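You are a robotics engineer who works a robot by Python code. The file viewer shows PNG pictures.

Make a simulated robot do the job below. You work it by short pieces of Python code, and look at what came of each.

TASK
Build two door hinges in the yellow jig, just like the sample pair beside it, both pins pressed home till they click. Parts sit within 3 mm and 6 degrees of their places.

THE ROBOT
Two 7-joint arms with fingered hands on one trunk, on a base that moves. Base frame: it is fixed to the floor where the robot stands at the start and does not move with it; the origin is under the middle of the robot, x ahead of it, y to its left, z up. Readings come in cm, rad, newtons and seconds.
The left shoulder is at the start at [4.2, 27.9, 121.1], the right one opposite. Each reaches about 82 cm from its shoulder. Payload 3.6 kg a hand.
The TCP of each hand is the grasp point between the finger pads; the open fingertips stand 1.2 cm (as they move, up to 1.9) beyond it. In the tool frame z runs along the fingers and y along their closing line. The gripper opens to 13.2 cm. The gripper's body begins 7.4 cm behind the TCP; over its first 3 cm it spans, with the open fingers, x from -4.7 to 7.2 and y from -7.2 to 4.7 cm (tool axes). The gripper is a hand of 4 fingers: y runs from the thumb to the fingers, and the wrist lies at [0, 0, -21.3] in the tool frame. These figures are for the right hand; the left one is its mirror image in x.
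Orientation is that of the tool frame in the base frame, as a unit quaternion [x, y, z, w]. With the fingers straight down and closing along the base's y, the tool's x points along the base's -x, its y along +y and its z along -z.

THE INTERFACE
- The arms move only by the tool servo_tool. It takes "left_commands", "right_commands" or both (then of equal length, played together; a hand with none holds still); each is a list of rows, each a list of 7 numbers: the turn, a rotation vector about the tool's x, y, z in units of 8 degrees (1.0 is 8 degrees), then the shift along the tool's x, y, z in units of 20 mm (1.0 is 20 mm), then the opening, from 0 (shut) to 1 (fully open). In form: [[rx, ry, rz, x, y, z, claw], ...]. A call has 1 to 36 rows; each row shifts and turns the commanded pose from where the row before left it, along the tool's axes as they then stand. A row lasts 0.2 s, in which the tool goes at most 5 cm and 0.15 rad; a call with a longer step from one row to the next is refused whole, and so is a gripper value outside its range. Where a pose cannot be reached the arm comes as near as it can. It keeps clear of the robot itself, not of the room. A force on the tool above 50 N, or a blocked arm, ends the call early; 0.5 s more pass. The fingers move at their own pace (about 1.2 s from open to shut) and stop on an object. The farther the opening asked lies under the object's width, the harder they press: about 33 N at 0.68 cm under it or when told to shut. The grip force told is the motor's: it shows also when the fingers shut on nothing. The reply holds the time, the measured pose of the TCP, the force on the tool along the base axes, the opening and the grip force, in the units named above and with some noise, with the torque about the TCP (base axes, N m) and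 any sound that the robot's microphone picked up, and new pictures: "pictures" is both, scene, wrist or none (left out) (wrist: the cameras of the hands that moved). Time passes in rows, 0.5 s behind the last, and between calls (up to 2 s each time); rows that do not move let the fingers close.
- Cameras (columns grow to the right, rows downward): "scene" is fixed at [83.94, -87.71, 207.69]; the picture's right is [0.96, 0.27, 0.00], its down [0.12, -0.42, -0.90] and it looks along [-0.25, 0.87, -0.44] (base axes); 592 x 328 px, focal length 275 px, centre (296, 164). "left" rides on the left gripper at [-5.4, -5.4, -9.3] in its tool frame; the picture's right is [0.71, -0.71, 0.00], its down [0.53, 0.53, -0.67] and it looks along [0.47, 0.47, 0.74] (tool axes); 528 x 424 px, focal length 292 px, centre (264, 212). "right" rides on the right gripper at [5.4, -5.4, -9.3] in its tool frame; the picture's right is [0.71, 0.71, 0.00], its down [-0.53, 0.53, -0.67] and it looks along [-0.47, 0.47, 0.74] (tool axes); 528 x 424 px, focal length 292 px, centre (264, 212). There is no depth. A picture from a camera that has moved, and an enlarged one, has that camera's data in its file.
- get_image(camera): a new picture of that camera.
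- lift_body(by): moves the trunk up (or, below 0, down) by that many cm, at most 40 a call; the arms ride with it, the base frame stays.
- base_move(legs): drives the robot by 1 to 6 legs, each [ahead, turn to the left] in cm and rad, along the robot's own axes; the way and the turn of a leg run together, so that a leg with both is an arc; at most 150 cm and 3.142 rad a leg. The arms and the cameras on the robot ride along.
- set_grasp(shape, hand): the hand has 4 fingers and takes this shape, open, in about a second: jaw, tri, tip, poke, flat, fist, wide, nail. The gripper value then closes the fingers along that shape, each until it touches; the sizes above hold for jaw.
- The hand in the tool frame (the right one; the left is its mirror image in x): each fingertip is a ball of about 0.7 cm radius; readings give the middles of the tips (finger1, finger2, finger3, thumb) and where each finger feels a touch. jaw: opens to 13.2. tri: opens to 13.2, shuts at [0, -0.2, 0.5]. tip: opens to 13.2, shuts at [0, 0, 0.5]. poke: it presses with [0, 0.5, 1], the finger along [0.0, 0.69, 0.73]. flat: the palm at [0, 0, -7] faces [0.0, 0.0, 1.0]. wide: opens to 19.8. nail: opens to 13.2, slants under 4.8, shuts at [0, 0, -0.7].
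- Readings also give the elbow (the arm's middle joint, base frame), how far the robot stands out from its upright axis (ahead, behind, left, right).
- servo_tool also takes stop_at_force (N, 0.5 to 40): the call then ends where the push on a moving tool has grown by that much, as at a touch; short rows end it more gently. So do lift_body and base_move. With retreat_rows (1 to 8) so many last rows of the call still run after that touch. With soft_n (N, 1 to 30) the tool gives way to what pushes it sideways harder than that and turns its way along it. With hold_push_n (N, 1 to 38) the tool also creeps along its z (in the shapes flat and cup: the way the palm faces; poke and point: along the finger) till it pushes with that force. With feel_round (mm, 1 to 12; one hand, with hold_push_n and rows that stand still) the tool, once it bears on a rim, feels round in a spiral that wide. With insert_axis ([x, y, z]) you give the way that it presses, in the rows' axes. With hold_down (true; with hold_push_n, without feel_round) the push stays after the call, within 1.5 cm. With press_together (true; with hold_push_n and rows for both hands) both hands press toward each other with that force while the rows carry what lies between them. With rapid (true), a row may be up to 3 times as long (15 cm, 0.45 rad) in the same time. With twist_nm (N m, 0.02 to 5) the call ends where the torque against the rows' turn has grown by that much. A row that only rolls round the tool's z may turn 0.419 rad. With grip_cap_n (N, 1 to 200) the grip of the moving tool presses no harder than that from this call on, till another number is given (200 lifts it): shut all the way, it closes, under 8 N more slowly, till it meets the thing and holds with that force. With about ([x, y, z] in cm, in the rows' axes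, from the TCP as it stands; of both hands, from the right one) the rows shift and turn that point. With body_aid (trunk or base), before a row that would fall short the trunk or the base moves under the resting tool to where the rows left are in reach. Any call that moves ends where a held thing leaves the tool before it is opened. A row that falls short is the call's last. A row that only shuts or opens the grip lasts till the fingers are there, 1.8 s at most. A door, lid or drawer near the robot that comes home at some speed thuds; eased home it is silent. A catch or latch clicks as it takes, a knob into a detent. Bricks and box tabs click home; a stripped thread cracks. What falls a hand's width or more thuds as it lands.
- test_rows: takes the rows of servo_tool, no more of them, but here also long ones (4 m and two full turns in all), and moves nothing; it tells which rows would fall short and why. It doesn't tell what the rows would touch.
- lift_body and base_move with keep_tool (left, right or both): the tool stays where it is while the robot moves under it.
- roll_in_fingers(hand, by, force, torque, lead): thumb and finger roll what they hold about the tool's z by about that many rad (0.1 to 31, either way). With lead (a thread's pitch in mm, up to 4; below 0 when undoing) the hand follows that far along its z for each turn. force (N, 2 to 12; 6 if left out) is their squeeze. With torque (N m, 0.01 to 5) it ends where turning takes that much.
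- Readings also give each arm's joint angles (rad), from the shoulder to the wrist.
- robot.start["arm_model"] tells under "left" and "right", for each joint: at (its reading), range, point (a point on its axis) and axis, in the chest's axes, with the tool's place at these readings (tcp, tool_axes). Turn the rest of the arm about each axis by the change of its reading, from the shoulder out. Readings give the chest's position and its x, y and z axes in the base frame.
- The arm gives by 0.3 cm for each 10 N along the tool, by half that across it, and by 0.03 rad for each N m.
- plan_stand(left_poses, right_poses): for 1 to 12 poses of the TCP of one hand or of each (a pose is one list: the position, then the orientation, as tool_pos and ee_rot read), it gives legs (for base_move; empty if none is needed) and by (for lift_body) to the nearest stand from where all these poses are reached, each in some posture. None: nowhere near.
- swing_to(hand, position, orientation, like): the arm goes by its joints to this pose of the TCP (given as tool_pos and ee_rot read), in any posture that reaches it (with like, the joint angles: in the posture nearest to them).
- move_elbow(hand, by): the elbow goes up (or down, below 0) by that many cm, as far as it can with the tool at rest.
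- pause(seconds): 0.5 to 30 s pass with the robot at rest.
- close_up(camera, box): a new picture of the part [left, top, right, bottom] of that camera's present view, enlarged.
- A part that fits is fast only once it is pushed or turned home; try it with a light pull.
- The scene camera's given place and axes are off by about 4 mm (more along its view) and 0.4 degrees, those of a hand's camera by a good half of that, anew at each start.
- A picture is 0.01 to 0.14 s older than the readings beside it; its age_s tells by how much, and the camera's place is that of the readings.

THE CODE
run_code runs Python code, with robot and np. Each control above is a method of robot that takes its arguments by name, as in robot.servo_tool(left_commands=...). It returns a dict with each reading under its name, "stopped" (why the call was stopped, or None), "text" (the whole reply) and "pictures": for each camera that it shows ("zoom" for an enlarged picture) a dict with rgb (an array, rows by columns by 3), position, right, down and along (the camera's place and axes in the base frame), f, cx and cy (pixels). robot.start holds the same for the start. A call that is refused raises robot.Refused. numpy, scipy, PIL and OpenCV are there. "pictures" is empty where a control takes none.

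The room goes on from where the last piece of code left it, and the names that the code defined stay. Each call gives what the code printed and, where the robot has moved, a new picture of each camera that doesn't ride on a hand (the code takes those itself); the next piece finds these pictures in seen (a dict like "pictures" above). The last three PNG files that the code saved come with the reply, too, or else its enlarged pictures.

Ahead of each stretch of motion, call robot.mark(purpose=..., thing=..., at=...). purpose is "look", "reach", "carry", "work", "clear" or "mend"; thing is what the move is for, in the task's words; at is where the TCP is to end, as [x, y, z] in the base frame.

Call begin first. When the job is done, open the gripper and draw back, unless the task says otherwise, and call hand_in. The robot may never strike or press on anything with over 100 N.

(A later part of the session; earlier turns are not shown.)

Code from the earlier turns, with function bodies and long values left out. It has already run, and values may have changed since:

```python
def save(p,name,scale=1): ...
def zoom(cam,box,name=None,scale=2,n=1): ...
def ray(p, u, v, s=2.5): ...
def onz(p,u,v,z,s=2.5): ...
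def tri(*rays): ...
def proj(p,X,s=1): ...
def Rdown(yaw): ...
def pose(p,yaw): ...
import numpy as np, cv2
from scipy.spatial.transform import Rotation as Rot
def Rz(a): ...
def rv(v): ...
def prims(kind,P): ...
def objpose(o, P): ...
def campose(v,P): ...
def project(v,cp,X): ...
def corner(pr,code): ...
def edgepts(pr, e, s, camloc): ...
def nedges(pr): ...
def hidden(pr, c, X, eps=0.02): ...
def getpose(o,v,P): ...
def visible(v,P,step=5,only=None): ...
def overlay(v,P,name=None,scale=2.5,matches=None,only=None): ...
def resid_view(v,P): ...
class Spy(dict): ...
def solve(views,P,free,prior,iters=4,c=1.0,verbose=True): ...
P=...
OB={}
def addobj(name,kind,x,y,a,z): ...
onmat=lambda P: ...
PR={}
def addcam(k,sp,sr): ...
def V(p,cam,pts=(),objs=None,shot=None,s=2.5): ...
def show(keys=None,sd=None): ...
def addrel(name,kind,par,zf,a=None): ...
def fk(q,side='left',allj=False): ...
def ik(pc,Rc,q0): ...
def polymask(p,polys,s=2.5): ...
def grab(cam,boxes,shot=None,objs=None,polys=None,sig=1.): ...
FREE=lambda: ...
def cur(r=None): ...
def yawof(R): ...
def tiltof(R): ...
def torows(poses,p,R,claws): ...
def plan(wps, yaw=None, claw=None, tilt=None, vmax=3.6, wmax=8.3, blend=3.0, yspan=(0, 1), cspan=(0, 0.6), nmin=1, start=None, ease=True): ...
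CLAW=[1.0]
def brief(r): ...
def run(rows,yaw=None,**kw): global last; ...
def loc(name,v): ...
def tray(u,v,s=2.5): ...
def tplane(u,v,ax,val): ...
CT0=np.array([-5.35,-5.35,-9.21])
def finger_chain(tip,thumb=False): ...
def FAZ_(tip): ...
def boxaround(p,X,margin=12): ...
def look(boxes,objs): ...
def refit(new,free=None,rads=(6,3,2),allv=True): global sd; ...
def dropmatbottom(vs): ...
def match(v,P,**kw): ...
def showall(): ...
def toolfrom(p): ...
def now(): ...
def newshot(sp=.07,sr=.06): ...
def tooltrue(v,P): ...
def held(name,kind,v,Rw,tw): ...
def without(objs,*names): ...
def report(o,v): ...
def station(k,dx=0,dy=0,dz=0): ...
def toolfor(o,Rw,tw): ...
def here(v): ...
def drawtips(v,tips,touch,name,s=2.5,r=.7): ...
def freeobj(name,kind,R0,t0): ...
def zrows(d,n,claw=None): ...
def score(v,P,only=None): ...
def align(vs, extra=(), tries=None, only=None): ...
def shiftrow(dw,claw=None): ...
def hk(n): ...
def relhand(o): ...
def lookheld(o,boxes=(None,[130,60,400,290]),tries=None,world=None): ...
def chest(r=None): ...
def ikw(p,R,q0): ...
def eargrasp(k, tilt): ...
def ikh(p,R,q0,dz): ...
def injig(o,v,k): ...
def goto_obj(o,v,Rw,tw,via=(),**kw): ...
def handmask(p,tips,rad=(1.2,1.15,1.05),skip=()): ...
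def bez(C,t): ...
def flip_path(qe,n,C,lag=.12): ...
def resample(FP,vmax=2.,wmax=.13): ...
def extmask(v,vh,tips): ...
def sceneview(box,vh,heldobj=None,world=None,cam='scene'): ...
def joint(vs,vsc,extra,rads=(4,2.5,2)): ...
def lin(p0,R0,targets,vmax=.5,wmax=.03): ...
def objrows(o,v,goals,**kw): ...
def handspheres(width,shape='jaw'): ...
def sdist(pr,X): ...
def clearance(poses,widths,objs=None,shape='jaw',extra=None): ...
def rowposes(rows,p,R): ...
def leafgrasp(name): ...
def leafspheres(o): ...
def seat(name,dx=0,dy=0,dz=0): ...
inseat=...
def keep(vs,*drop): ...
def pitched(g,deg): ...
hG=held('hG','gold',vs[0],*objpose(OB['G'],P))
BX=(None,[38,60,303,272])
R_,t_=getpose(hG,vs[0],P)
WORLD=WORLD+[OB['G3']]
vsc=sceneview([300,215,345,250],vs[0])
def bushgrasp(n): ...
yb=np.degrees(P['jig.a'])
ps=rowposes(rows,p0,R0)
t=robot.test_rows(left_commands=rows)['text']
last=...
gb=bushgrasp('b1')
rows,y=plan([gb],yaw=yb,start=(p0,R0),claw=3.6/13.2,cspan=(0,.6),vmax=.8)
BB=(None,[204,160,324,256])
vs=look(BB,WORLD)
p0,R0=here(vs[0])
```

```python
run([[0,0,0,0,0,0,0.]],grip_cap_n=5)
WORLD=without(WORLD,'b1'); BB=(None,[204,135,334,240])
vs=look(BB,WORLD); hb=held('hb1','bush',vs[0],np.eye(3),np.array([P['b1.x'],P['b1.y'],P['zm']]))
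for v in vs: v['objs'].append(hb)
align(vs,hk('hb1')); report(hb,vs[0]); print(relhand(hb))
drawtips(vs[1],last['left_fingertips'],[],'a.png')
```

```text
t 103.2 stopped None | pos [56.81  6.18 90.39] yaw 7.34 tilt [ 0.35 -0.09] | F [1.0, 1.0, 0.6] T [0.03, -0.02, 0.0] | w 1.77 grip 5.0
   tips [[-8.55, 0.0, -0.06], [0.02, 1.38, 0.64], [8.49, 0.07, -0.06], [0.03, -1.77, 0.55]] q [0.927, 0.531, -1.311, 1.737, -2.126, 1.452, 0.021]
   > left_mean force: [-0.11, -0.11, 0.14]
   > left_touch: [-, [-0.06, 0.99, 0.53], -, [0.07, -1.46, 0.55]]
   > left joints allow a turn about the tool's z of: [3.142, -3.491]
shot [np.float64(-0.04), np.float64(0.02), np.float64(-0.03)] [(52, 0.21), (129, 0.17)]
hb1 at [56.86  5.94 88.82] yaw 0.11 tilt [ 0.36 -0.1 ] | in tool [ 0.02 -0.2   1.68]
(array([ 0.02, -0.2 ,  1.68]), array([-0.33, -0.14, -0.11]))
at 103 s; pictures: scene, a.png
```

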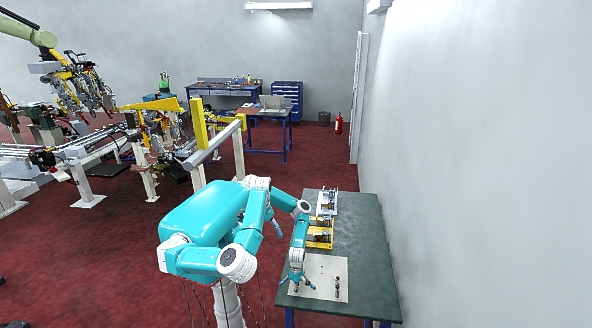

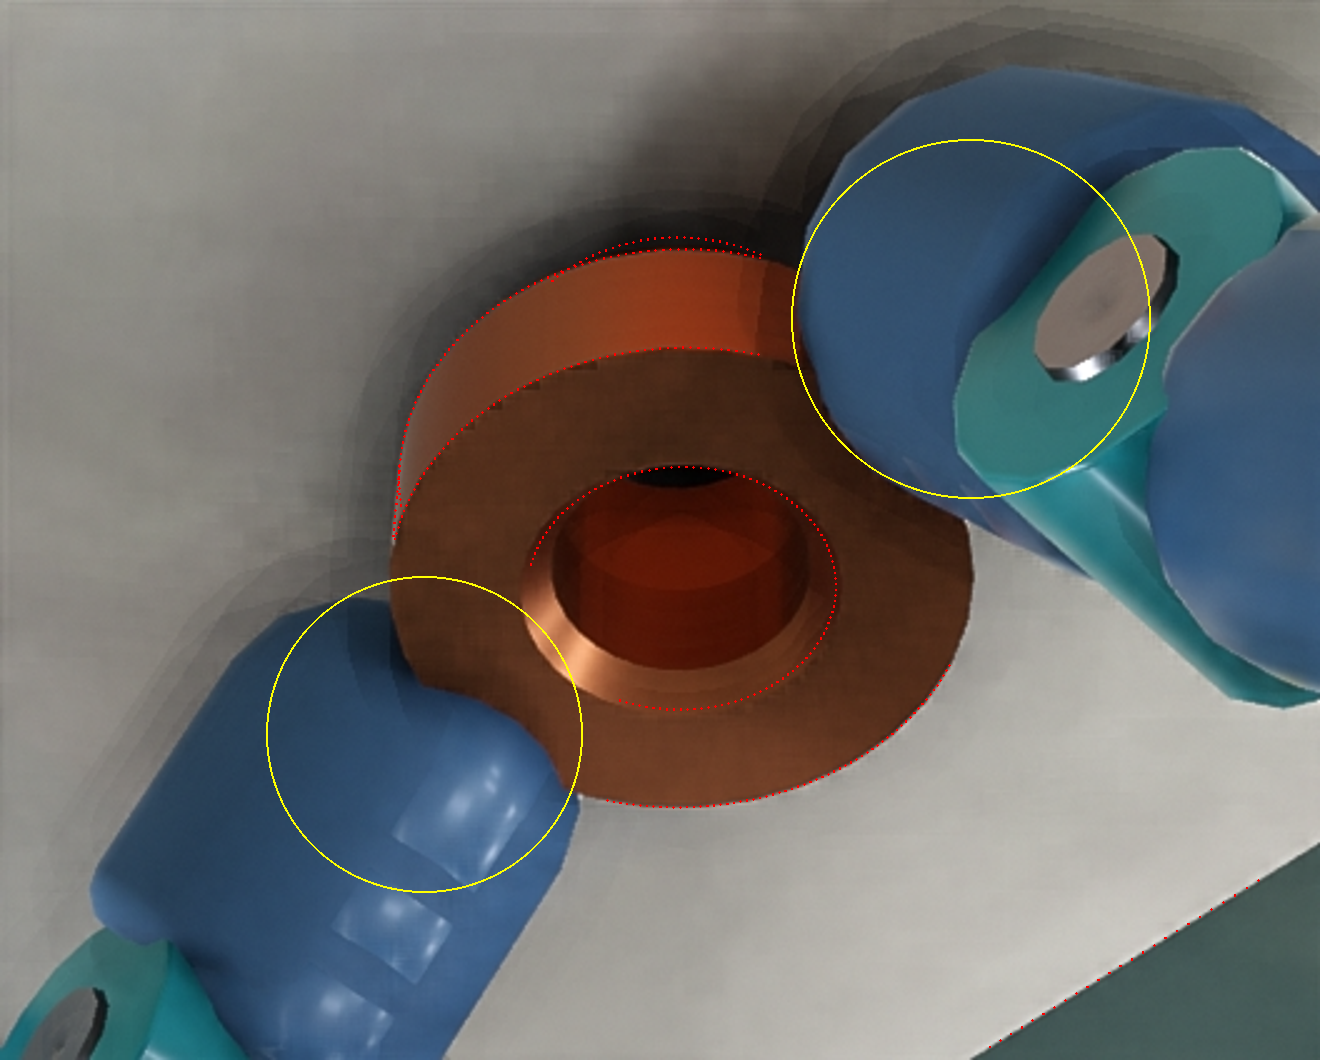

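```python
def bushseat(name,dz=0,dx=0,dy=0): return np.eye(3),loc(name,[dx,dy,P['eh']-P['bl']+dz])
robot.mark(purpose='carry',thing='first copper bush',at=[float(x) for x in bushseat('A3',1.68+.4)[1]])
run(zrows(-.3,1)+zrows(-1.2,2))
vs=lookheld(hb,boxes=BB); overlay(vs[1],P,'a.png');
```

```text
t 104.2 stopped None | pos [56.79  6.22 91.92] yaw 7.34 tilt [ 0.35 -0.09] | F [-0.2, 0.6, -0.5] T [-0.02, 0.03, -0.02] | w 1.81 grip 4.8
   tips [[-8.36, -0.09, 0.11], [0.02, 1.38, 0.64], [8.25, 0.06, 0.07], [0.03, -1.77, 0.55]] q [0.944, 0.545, -1.295, 1.77, -2.103, 1.478, 0.037]
   > left_touch: [-, [-0.05, 0.92, 0.57], -, [0.03, -1.4, 0.45]]
   > left joints allow a turn about the tool's z of: [3.142, -3.491]
shot [np.float64(0.05), np.float64(0.13), np.float64(-0.04)] [(56, 0.2), (131, 0.22)]
hb1 at [56.88  5.89 90.35] yaw -2.76 tilt [-0.54  0.29] | in tool [ 0.07 -0.18  1.74]
in hand [ 0.07 -0.18  1.74] [0.4  0.4  2.73]
at 104 s; pictures: scene, a.png
```

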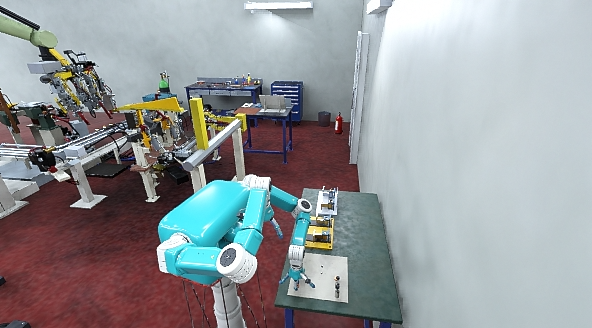

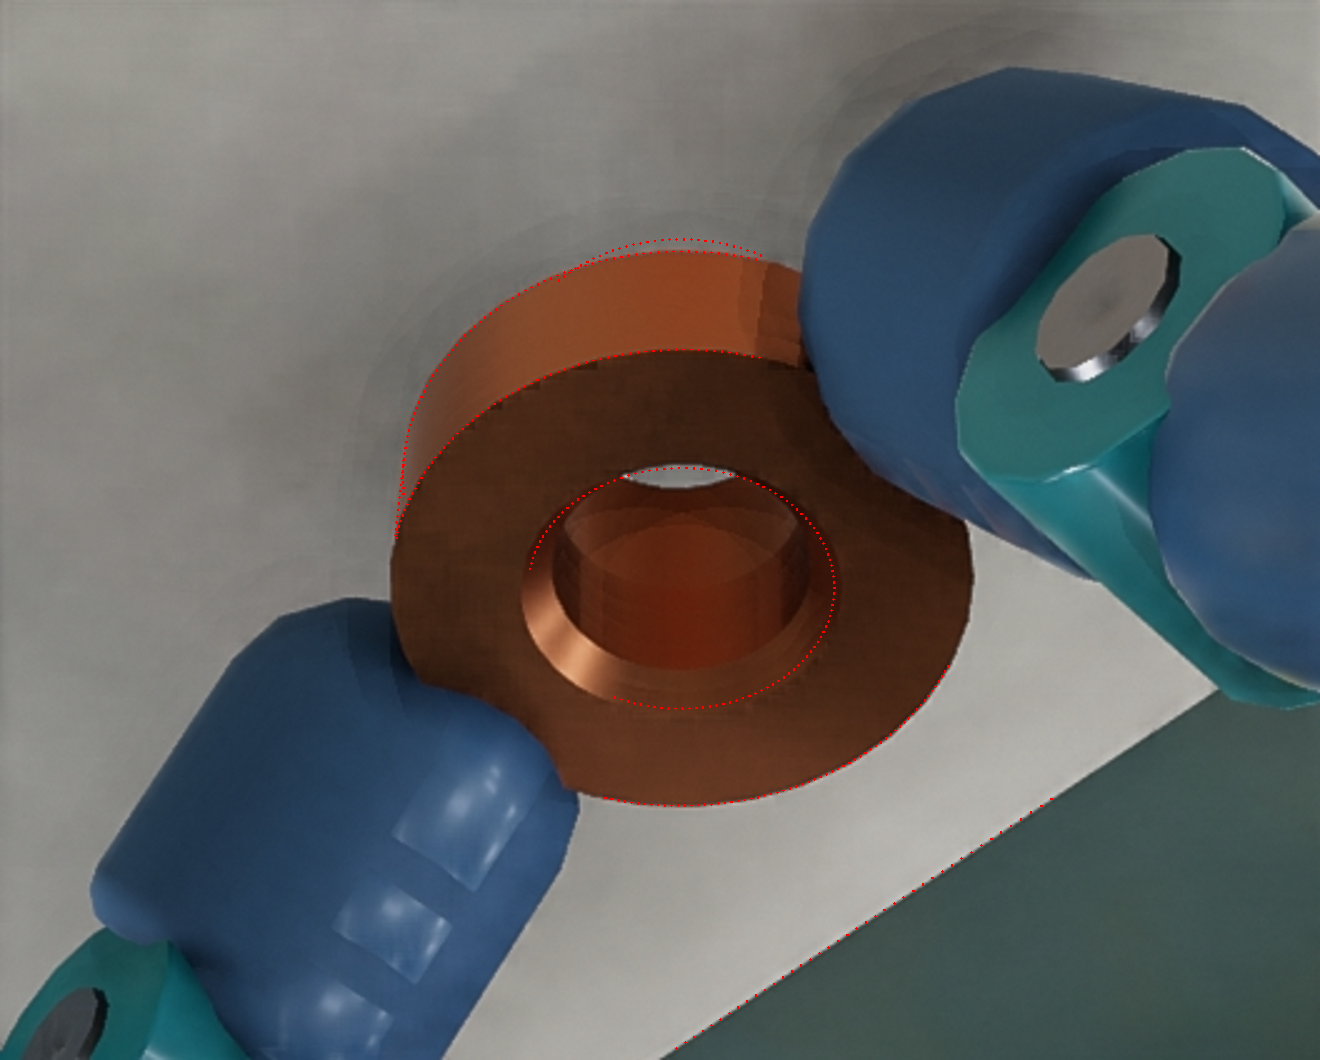

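```python
def setinhand(o,t,rot=(0,0,0),sp=.01,sr=.002):
    for i in range(6):
        k=o['name']+'.%d'%i; P[k]=(list(t)+list(np.radians(rot)))[i]; PR[k]=(P[k],sp if i<3 else sr)
setinhand(hb,[.03,-.2,1.69],[-.2,0,0])
def toolaxi(o,X,yaw,level=True,ref=(0,0,0)):
    # tool pose that puts the held round part's point ref at X with its axis upright
    R,t=o['inhand'](P); Rt=Rdown(yaw)
    if level:
        ax=Rt.apply(R[:,2]); Rt=Rot.from_rotvec(np.cross(ax,[0,0,1]))*Rt
    return np.array(X)-Rt.apply(t+R@np.array(ref,float)),Rt
def handspheres(width,shape='jaw'):
    rho=width/2+.7; S=[]
    for i,d in enumerate([(-1,0),(0,1),(1,0),(0,-1)]):
        tip=[d[0]*rho,d[1]*rho,.5]
        if shape=='tip' and i in(0,2): tip=[d[0]*SIDE[0],0,SIDE[1]]
        c=finger_chain(tip,i==3)
        for k in range(3):
            for s in np.linspace(0,1,4): S.append(np.r_[c[k]+s*(c[k+1]-c[k]),(1.1,1.05,.95-.2*s)[k]])
    S+=[[0,0,-11,4.4],[0,0,-15,3.2],[0,0,-18,3.5],[0,0,-21.3,5],np.r_[CT0*1.1,2.]]
    return np.array(S)
SIDE=[7.5,.5]
y2=np.degrees(P['jig.a'])+18; p0,R0=here(vs[0]); pt,Rt=toolaxi(hb,bushseat('A3',dz=.76+.9)[1],y2,level=False); print(pt)
rows,y=plan([p0+[1,8,8],pt+[0,-6,2.2],pt+[0,0,1.8],pt],yaw=y2,start=(p0,R0),vmax=3.4,blend=[6,3,1.2])
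ps=rowposes(rows,p0,R0); print(len(rows),clearance(ps,[1.8]*len(ps),shape='tip',extra=np.array([[0,-.2,.9,.85]])))
t=robot.test_rows(left_commands=rows)['text']; print(t)
if t.startswith('every'):
    run(rows,y)
    BB=(None,[184,95,354,232])
    vs=look(BB,WORLD+[hb]); align(vs)
    vsc=sceneview([305,195,350,231],vs[0],hb); joint(vs,vsc,[])
    def offaxis(o,v,name,z0,ref=(0,0,0)):
        R,t=getpose(o,v,P); d=Rz(P['jig.a']).T@(t+R@np.array(ref,float)-loc(name,[0,0,z0])); print(o['name'],'off axis of',name,d,'lean',np.degrees(Rz(P['jig.a']).T@R[:,2])[:2]); return d
    offaxis(hb,vs[0],'A3',P['eh'])
    overlay(vs[1],P,'a.png'); overlay(vsc,P,'b.png')
```

```text
[61.82 60.33 97.75]
20 {'mat': (2.49, 0), 'G3': (2.85, 11), 'B3': (2.44, 12), 'A3': (0.85, 19), 'S3': (1.17, 19)}
every row is in reach
left fingertips at the last pose, as now bent (base frame): [[69.4, 63.9, 97.5], [61.3, 61.7, 97.0], [54.3, 56.9, 97.5], [62.6, 58.8, 97.1]]
t 108.8 stopped None | pos [61.96 60.46 97.55] yaw 24.71 tilt [-0.02  0.11] | F [0.4, 0.0, -0.9] T [-0.02, -0.02, -0.01] | w 1.81 grip 5.1
   tips [[-8.42, -0.02, 0.07], [0.02, 1.38, 0.64], [8.25, 0.06, 0.07], [0.03, -1.77, 0.55]] q [0.557, 1.518, -0.997, 1.278, -1.428, 1.126, -1.183]
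   > left_touch: [-, [-0.04, 0.96, 0.59], -, [-0.02, -1.39, 0.54]]
   > left joints allow a turn about the tool's z of: [1.745, -4.189]
shot [np.float64(0.04), np.float64(0.09), np.float64(-0.03)] [(445, 0.25), (527, 0.37)]
[(445, 0.24), (526, 0.37), (559, 0.29)]
hb1 off axis of A3 [0.12 0.04 0.76] lean [0.14 0.33]
at 109 s; pictures: scene, a.png, b.png
```

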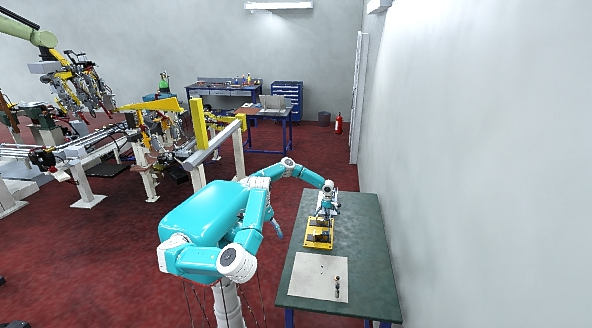

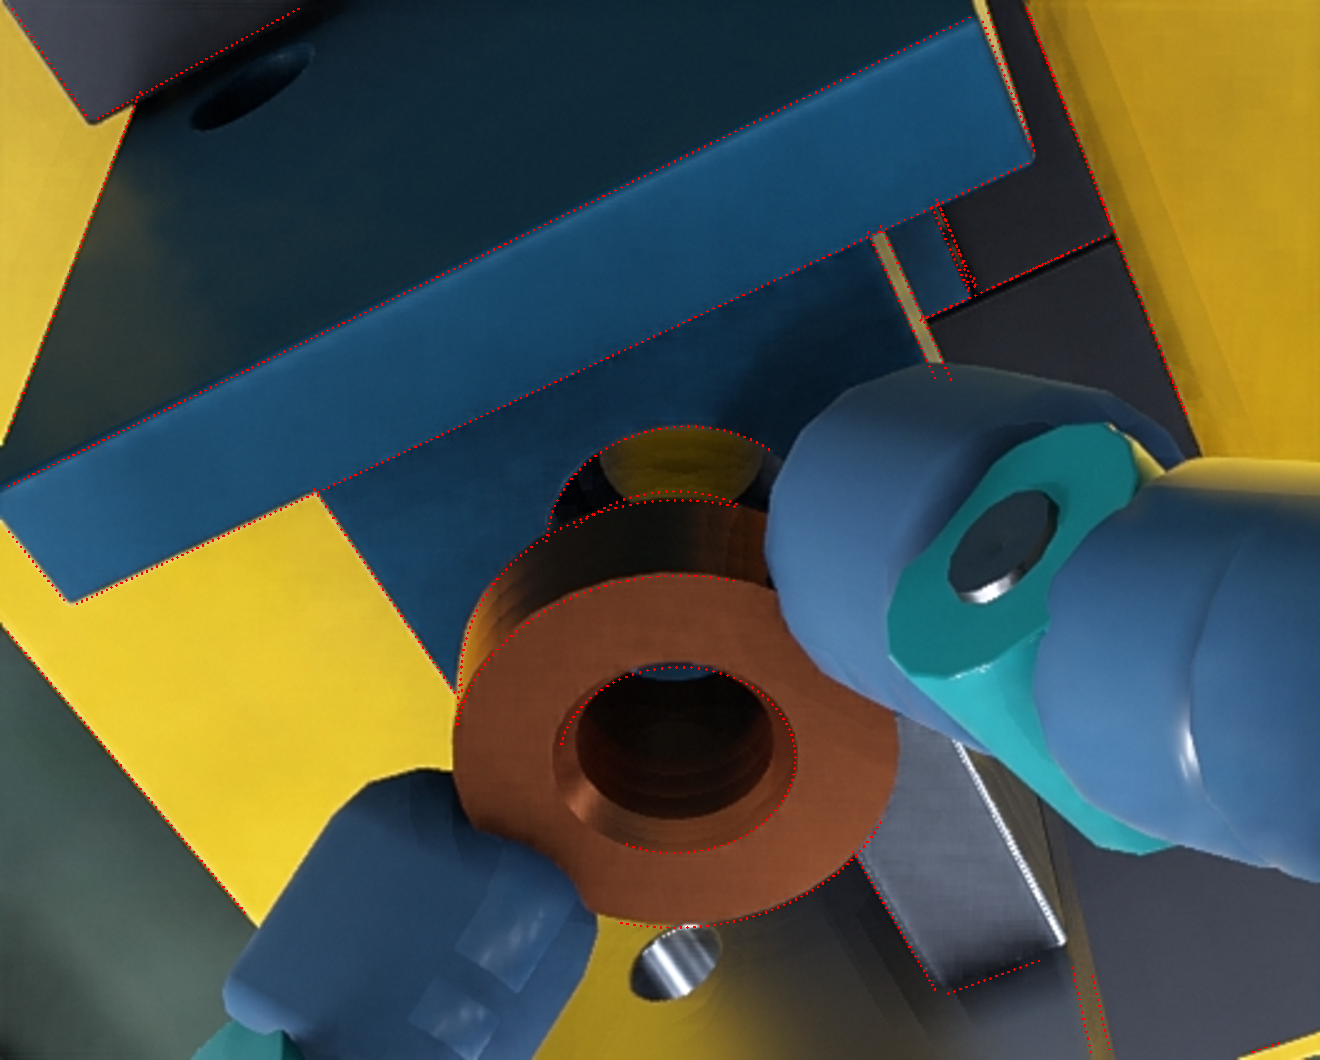

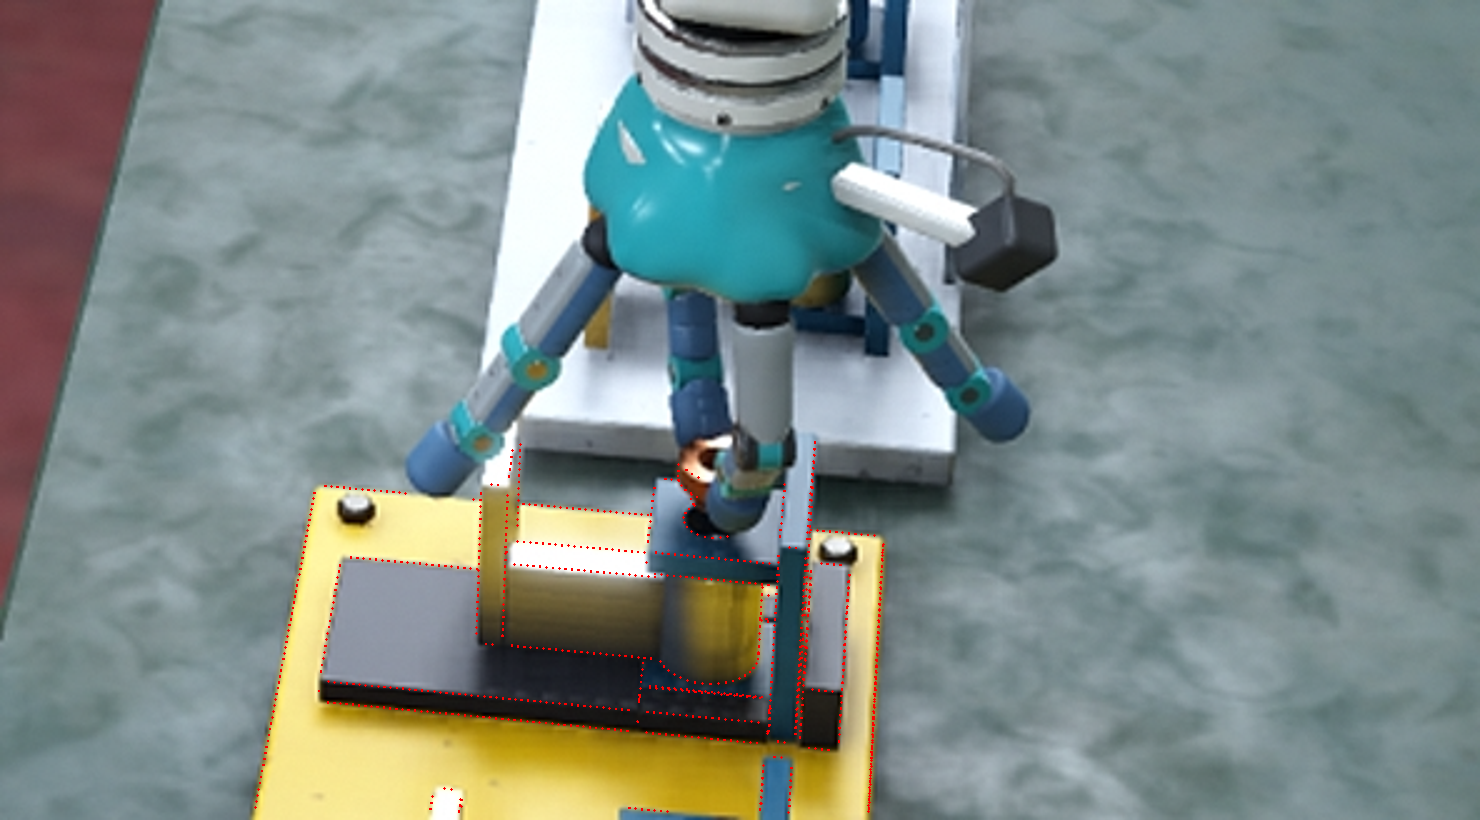

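```python
def axirows(o,v,name,zs,yaw,vmaxs,ref=(0,0,0),level=False):
    p0,R0=here(v); ps=[]; a=(p0,R0)
    for z,vm in zip(zs,vmaxs):
        g=toolaxi(o,loc(name,[0,0,z]),yaw,level,ref); ps+=lin(*a,[g],vmax=vm); a=g
    return torows(ps,p0,R0,[CLAW[0]]*len(ps))
rows=axirows(hb,vs[0],'A3',[P['eh']+.45,P['eh']-.55],yawof(here(vs[0])[1]),[.35,.14])
run(rows,stop_at_force=2)
BB=(None,[184,115,354,252])
vs=look(BB,WORLD+[hb]); align(vs); offaxis(hb,vs[0],'A3',P['eh']); overlay(vs[1],P,'a.png');
```

```text
t 111.0 stopped None | pos [61.67 60.33 96.38] yaw 24.71 tilt [-0.02  0.11] | F [0.6, -0.2, 0.0] T [0.02, 0.01, 0.0] | w 1.81 grip 5.4
   tips [[-8.42, -0.02, 0.07], [0.02, 1.38, 0.64], [8.35, -0.05, 0.17], [0.03, -1.77, 0.55]] q [0.546, 1.499, -1.002, 1.267, -1.438, 1.103, -1.183]
   > left_touch: [-, [0.05, 1.0, 0.64], -, [-0.01, -1.37, 0.48]]
   > left joints allow a turn about the tool's z of: [1.745, -4.189]
shot [np.float64(0.01), np.float64(0.0), np.float64(0.11)] [(458, 0.25), (482, 0.56)]
hb1 off axis of A3 [-0.   -0.03 -0.41] lean [0.18 0.26]
at 111 s; pictures: scene, a.png
```

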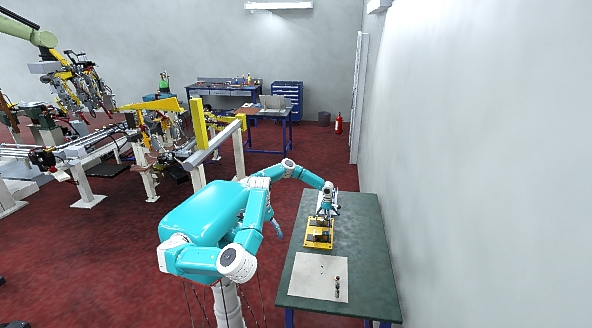

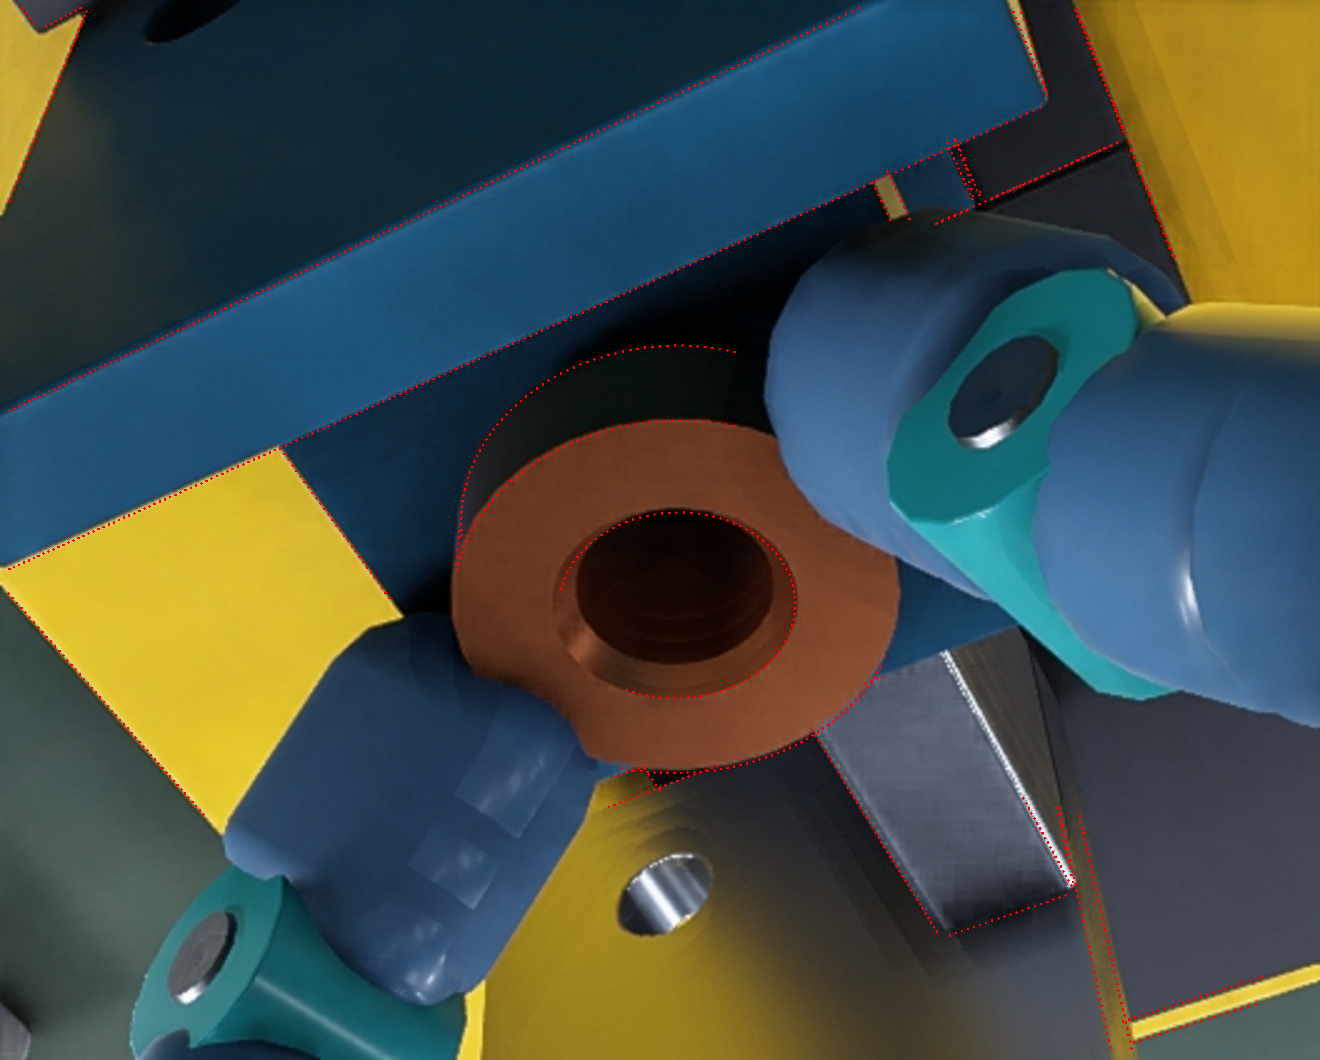

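```python
robot.mark(purpose='clear',thing='first copper bush',at=[62.,59.,100.5])
run([[0,0,0,0,0,0,3.6/13.2]])
X=bushseat('A3')[1]; b3=freeobj('b3','bush',np.eye(3),X); PR['b3.5']=(0,.001); WORLD=WORLD+[b3]
vs=look(BB,WORLD); align(vs,hk('b3')); offaxis(b3,None,'A3',P['eh']-P['bl']); overlay(vs[1],P,'a.png');
```

```text
t 112.5 stopped None | pos [61.66 60.32 96.36] yaw 24.71 tilt [-0.02  0.11] | F [0.9, -1.0, -0.1] T [0.0, 0.0, 0.0] | w 3.69 grip 0.1
   tips [[-9.36, -0.04, -0.81], [0.0, 2.53, 0.55], [9.48, 0.0, -0.76], [0.03, -2.43, 0.49]] q [0.545, 1.499, -1.002, 1.265, -1.436, 1.105, -1.183]
   > left_mean force: [-0.07, -0.1, 0.48]
   > left joints allow a turn about the tool's z of: [1.745, -4.189]
shot [np.float64(0.02), np.float64(-0.0), np.float64(0.12)] [(511, 0.23), (613, 0.44)]
b3 off axis of A3 [ 0.03 -0.04  0.09] lean [ 0.39 -0.06]
at 113 s; pictures: scene, a.png
```

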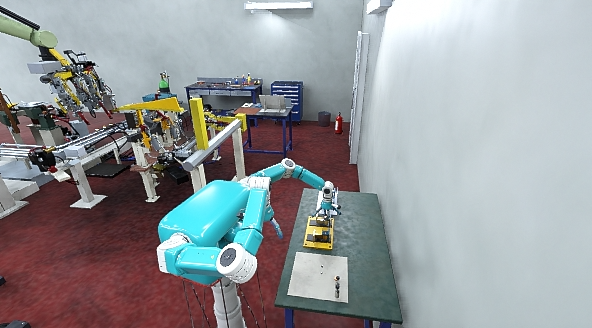

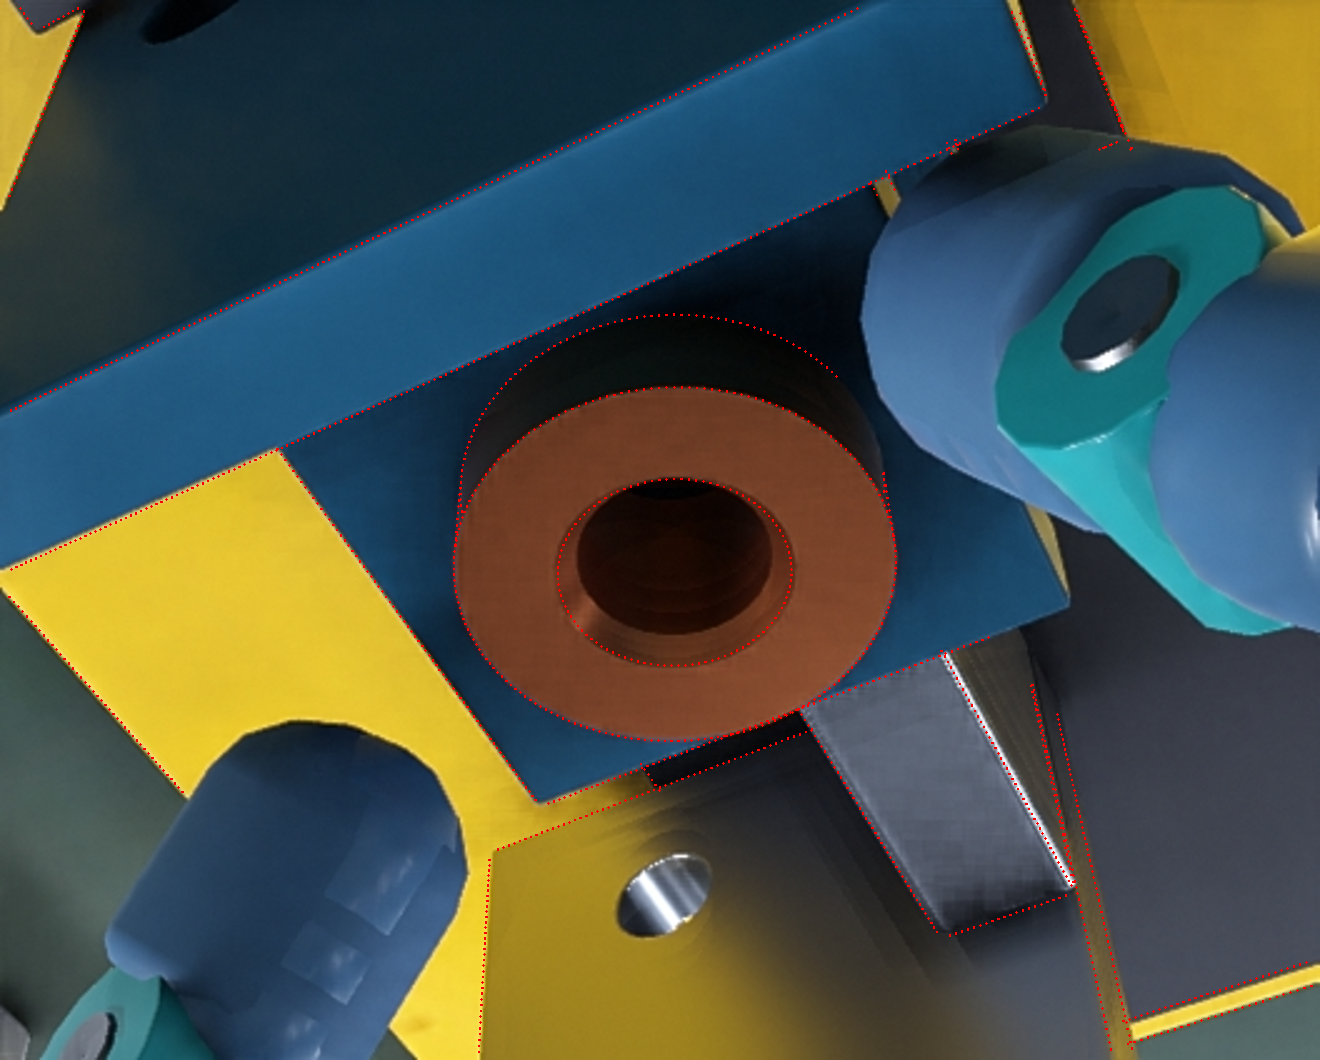

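```python
keep(vs,'b3')
SIDE=[9.3,-.7]
gb=bushgrasp('b2'); p0,R0=here(vs[0]); yb=54
rows,y=plan([p0+[0,0,5],gb+[-1.5,6,10],gb+[0,0,8],gb+[0,0,2.8]],yaw=yb,start=(p0,R0),yspan=(.1,.75),blend=[2.5,5,3])
ps=rowposes(rows,p0,R0); print(len(rows),clearance(ps,[3.6]*len(ps),shape='tip'),clearance([(gb,Rdown(yb))],[3.6],shape='tip'))
t=robot.test_rows(left_commands=rows)['text']; print(t)
if t.startswith('every'):
    robot.mark(purpose='reach',thing='second copper bush',at=[float(x) for x in gb])
    run(rows,y)
    vs=look([None,[204,100,334,205]],WORLD); align(vs,['b2.x','b2.y']); keep(vs)
    print(here(vs[0])[0],bushgrasp('b2'),gb); overlay(vs[0],P,'a.png')
```

```text
17 {'A3': (0.75, 0), 'S3': (2.47, 0), 'b3': (1.01, 0), 'B3': (3.18, 6), 'p2': (1.29, 16), 'b2': (2.12, 16), 'h2': (1.58, 16), 'mat': (3.25, 16)} {'mat': (0.45, 0), 'b2': (0.56, 0), 'h2': (1.07, 0), 'p2': (1.35, 0)}
every row is in reach
left fingertips at the last pose, as now bent (base frame): [[80.9, 24.9, 93.8], [73.3, 18.8, 92.4], [69.8, 9.7, 93.8], [77.4, 15.9, 92.5]]
t 116.4 stopped None | pos [75.38 17.4  92.99] yaw 53.75 tilt [ 0.36 -0.2 ] | F [0.2, -1.0, 0.9] T [0.01, -0.04, -0.01] | w 3.64 grip 0.0
   tips [[-9.64, -0.06, -0.96], [0.0, 2.53, 0.55], [9.59, -0.03, -1.01], [0.03, -2.43, 0.49]] q [1.049, 0.595, -1.168, 1.094, -1.892, 1.344, 0.14]
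   > left joints allow a turn about the tool's z of: [3.142, -2.967]
shot [np.float64(0.04), np.float64(0.04), np.float64(0.17)] [(174, 0.33), (155, 0.2)]
[75.41 17.28 93.03] [75.39 17.15 90.46] [75.41 17.24 90.46]
at 116 s; pictures: scene, a.png
```

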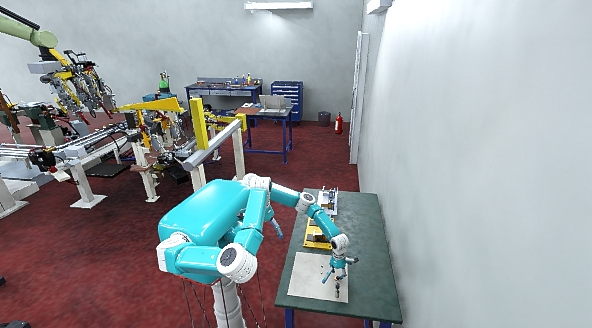

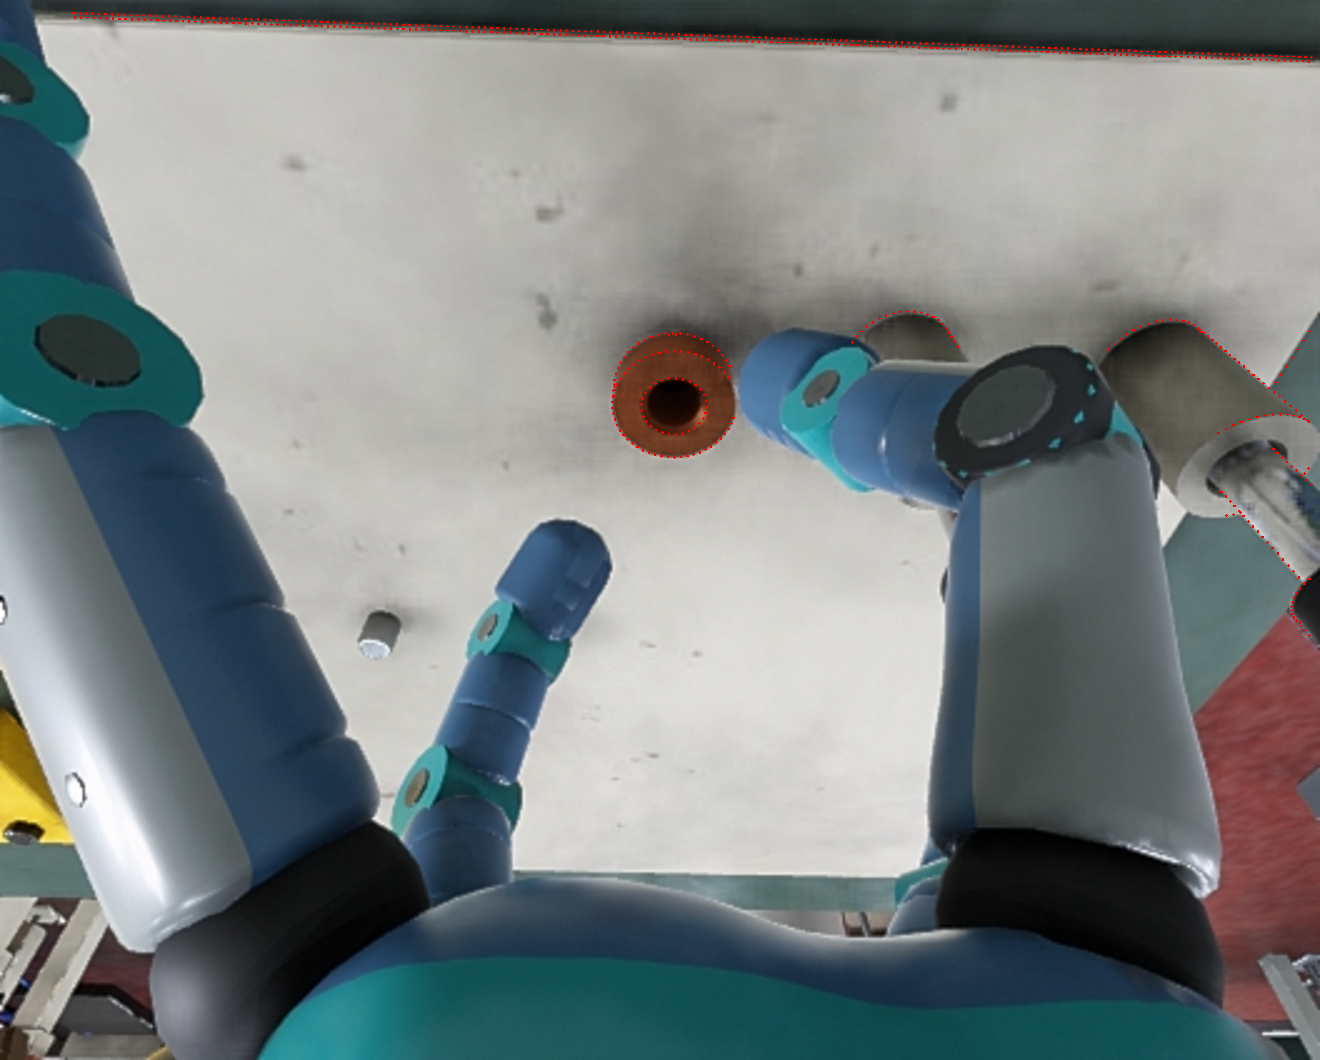

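```python
gb=bushgrasp('b2'); p0,R0=here(vs[0])
rows,y=plan([gb],yaw=yb,start=(p0,R0),vmax=.8); run(rows,y)
BB=(None,[204,135,334,240])
vs=look(BB,WORLD); align(vs); p0,R0=here(vs[0]); d=R0.inv().apply([P['b2.x'],P['b2.y'],P['zm']+1.11]-p0); print(p0,'flange middle in tool',d)
if np.abs(d-[0,0,.58]).max()<.17:
    run([[0,0,0,0,0,0,0.]],grip_cap_n=5)
    WORLD=without(WORLD,'b2'); vs=look(BB,WORLD); hb=held('hb2','bush',vs[0],np.eye(3),np.array([P['b2.x'],P['b2.y'],P['zm']]))
    for v in vs: v['objs'].append(hb)
    PR['hb2.5']=(0,.001); align(vs,hk('hb2')); report(hb,vs[0]); print(relhand(hb))
drawtips(vs[1],last['left_fingertips'],[],'a.png')
```

```text
t 118.7 stopped None | pos [75.43 17.08 90.42] yaw 54.26 tilt [-0.16  0.31] | F [-0.1, -0.2, 0.5] T [-0.02, -0.01, 0.01] | w 3.64 grip 0.1
   tips [[-9.64, -0.06, -0.96], [0.0, 2.53, 0.55], [9.59, -0.03, -1.01], [0.03, -2.43, 0.49]] q [1.026, 0.55, -1.175, 1.007, -1.894, 1.299, 0.103]
   > left joints allow a turn about the tool's z of: [3.142, -2.967]
shot [np.float64(0.04), np.float64(0.08), np.float64(0.1)] [(166, 0.39), (209, 0.19)]
[75.36 17.16 90.54] flange middle in tool [-0.02 -0.03  0.67]
t 120.0 stopped None | pos [75.41 17.28 90.52] yaw 54.26 tilt [-0.11  0.46] | F [-0.2, -0.4, -0.2] T [-0.01, -0.04, 0.03] | w 1.78 grip 5.0
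   tips [[-9.14, 0.02, -0.53], [-0.07, 1.58, 0.47], [9.1, -0.02, -0.52], [-0.04, -1.62, 0.53]] q [1.025, 0.553, -1.175, 1.011, -1.894, 1.297, 0.103]
   > left_mean force: [0.0, 0.0, 0.28]
   > left_touch: [-, [0.01, 1.08, 0.59], -, [0.03, -1.25, 0.5]]
   > left joints allow a turn about the tool's z of: [3.142, -2.967]
shot [np.float64(-0.03), np.float64(0.08), np.float64(0.06)] [(165, 0.21), (121, 0.25)]
hb2 at [75.4  17.36 88.84] yaw 0.01 tilt [-0.37  0.23] | in tool [ 0.03 -0.01  1.75]
(array([ 0.03, -0.01,  1.75]), array([ 0.05,  0.42, -0.  ]))
at 120 s; pictures: scene, a.png
```

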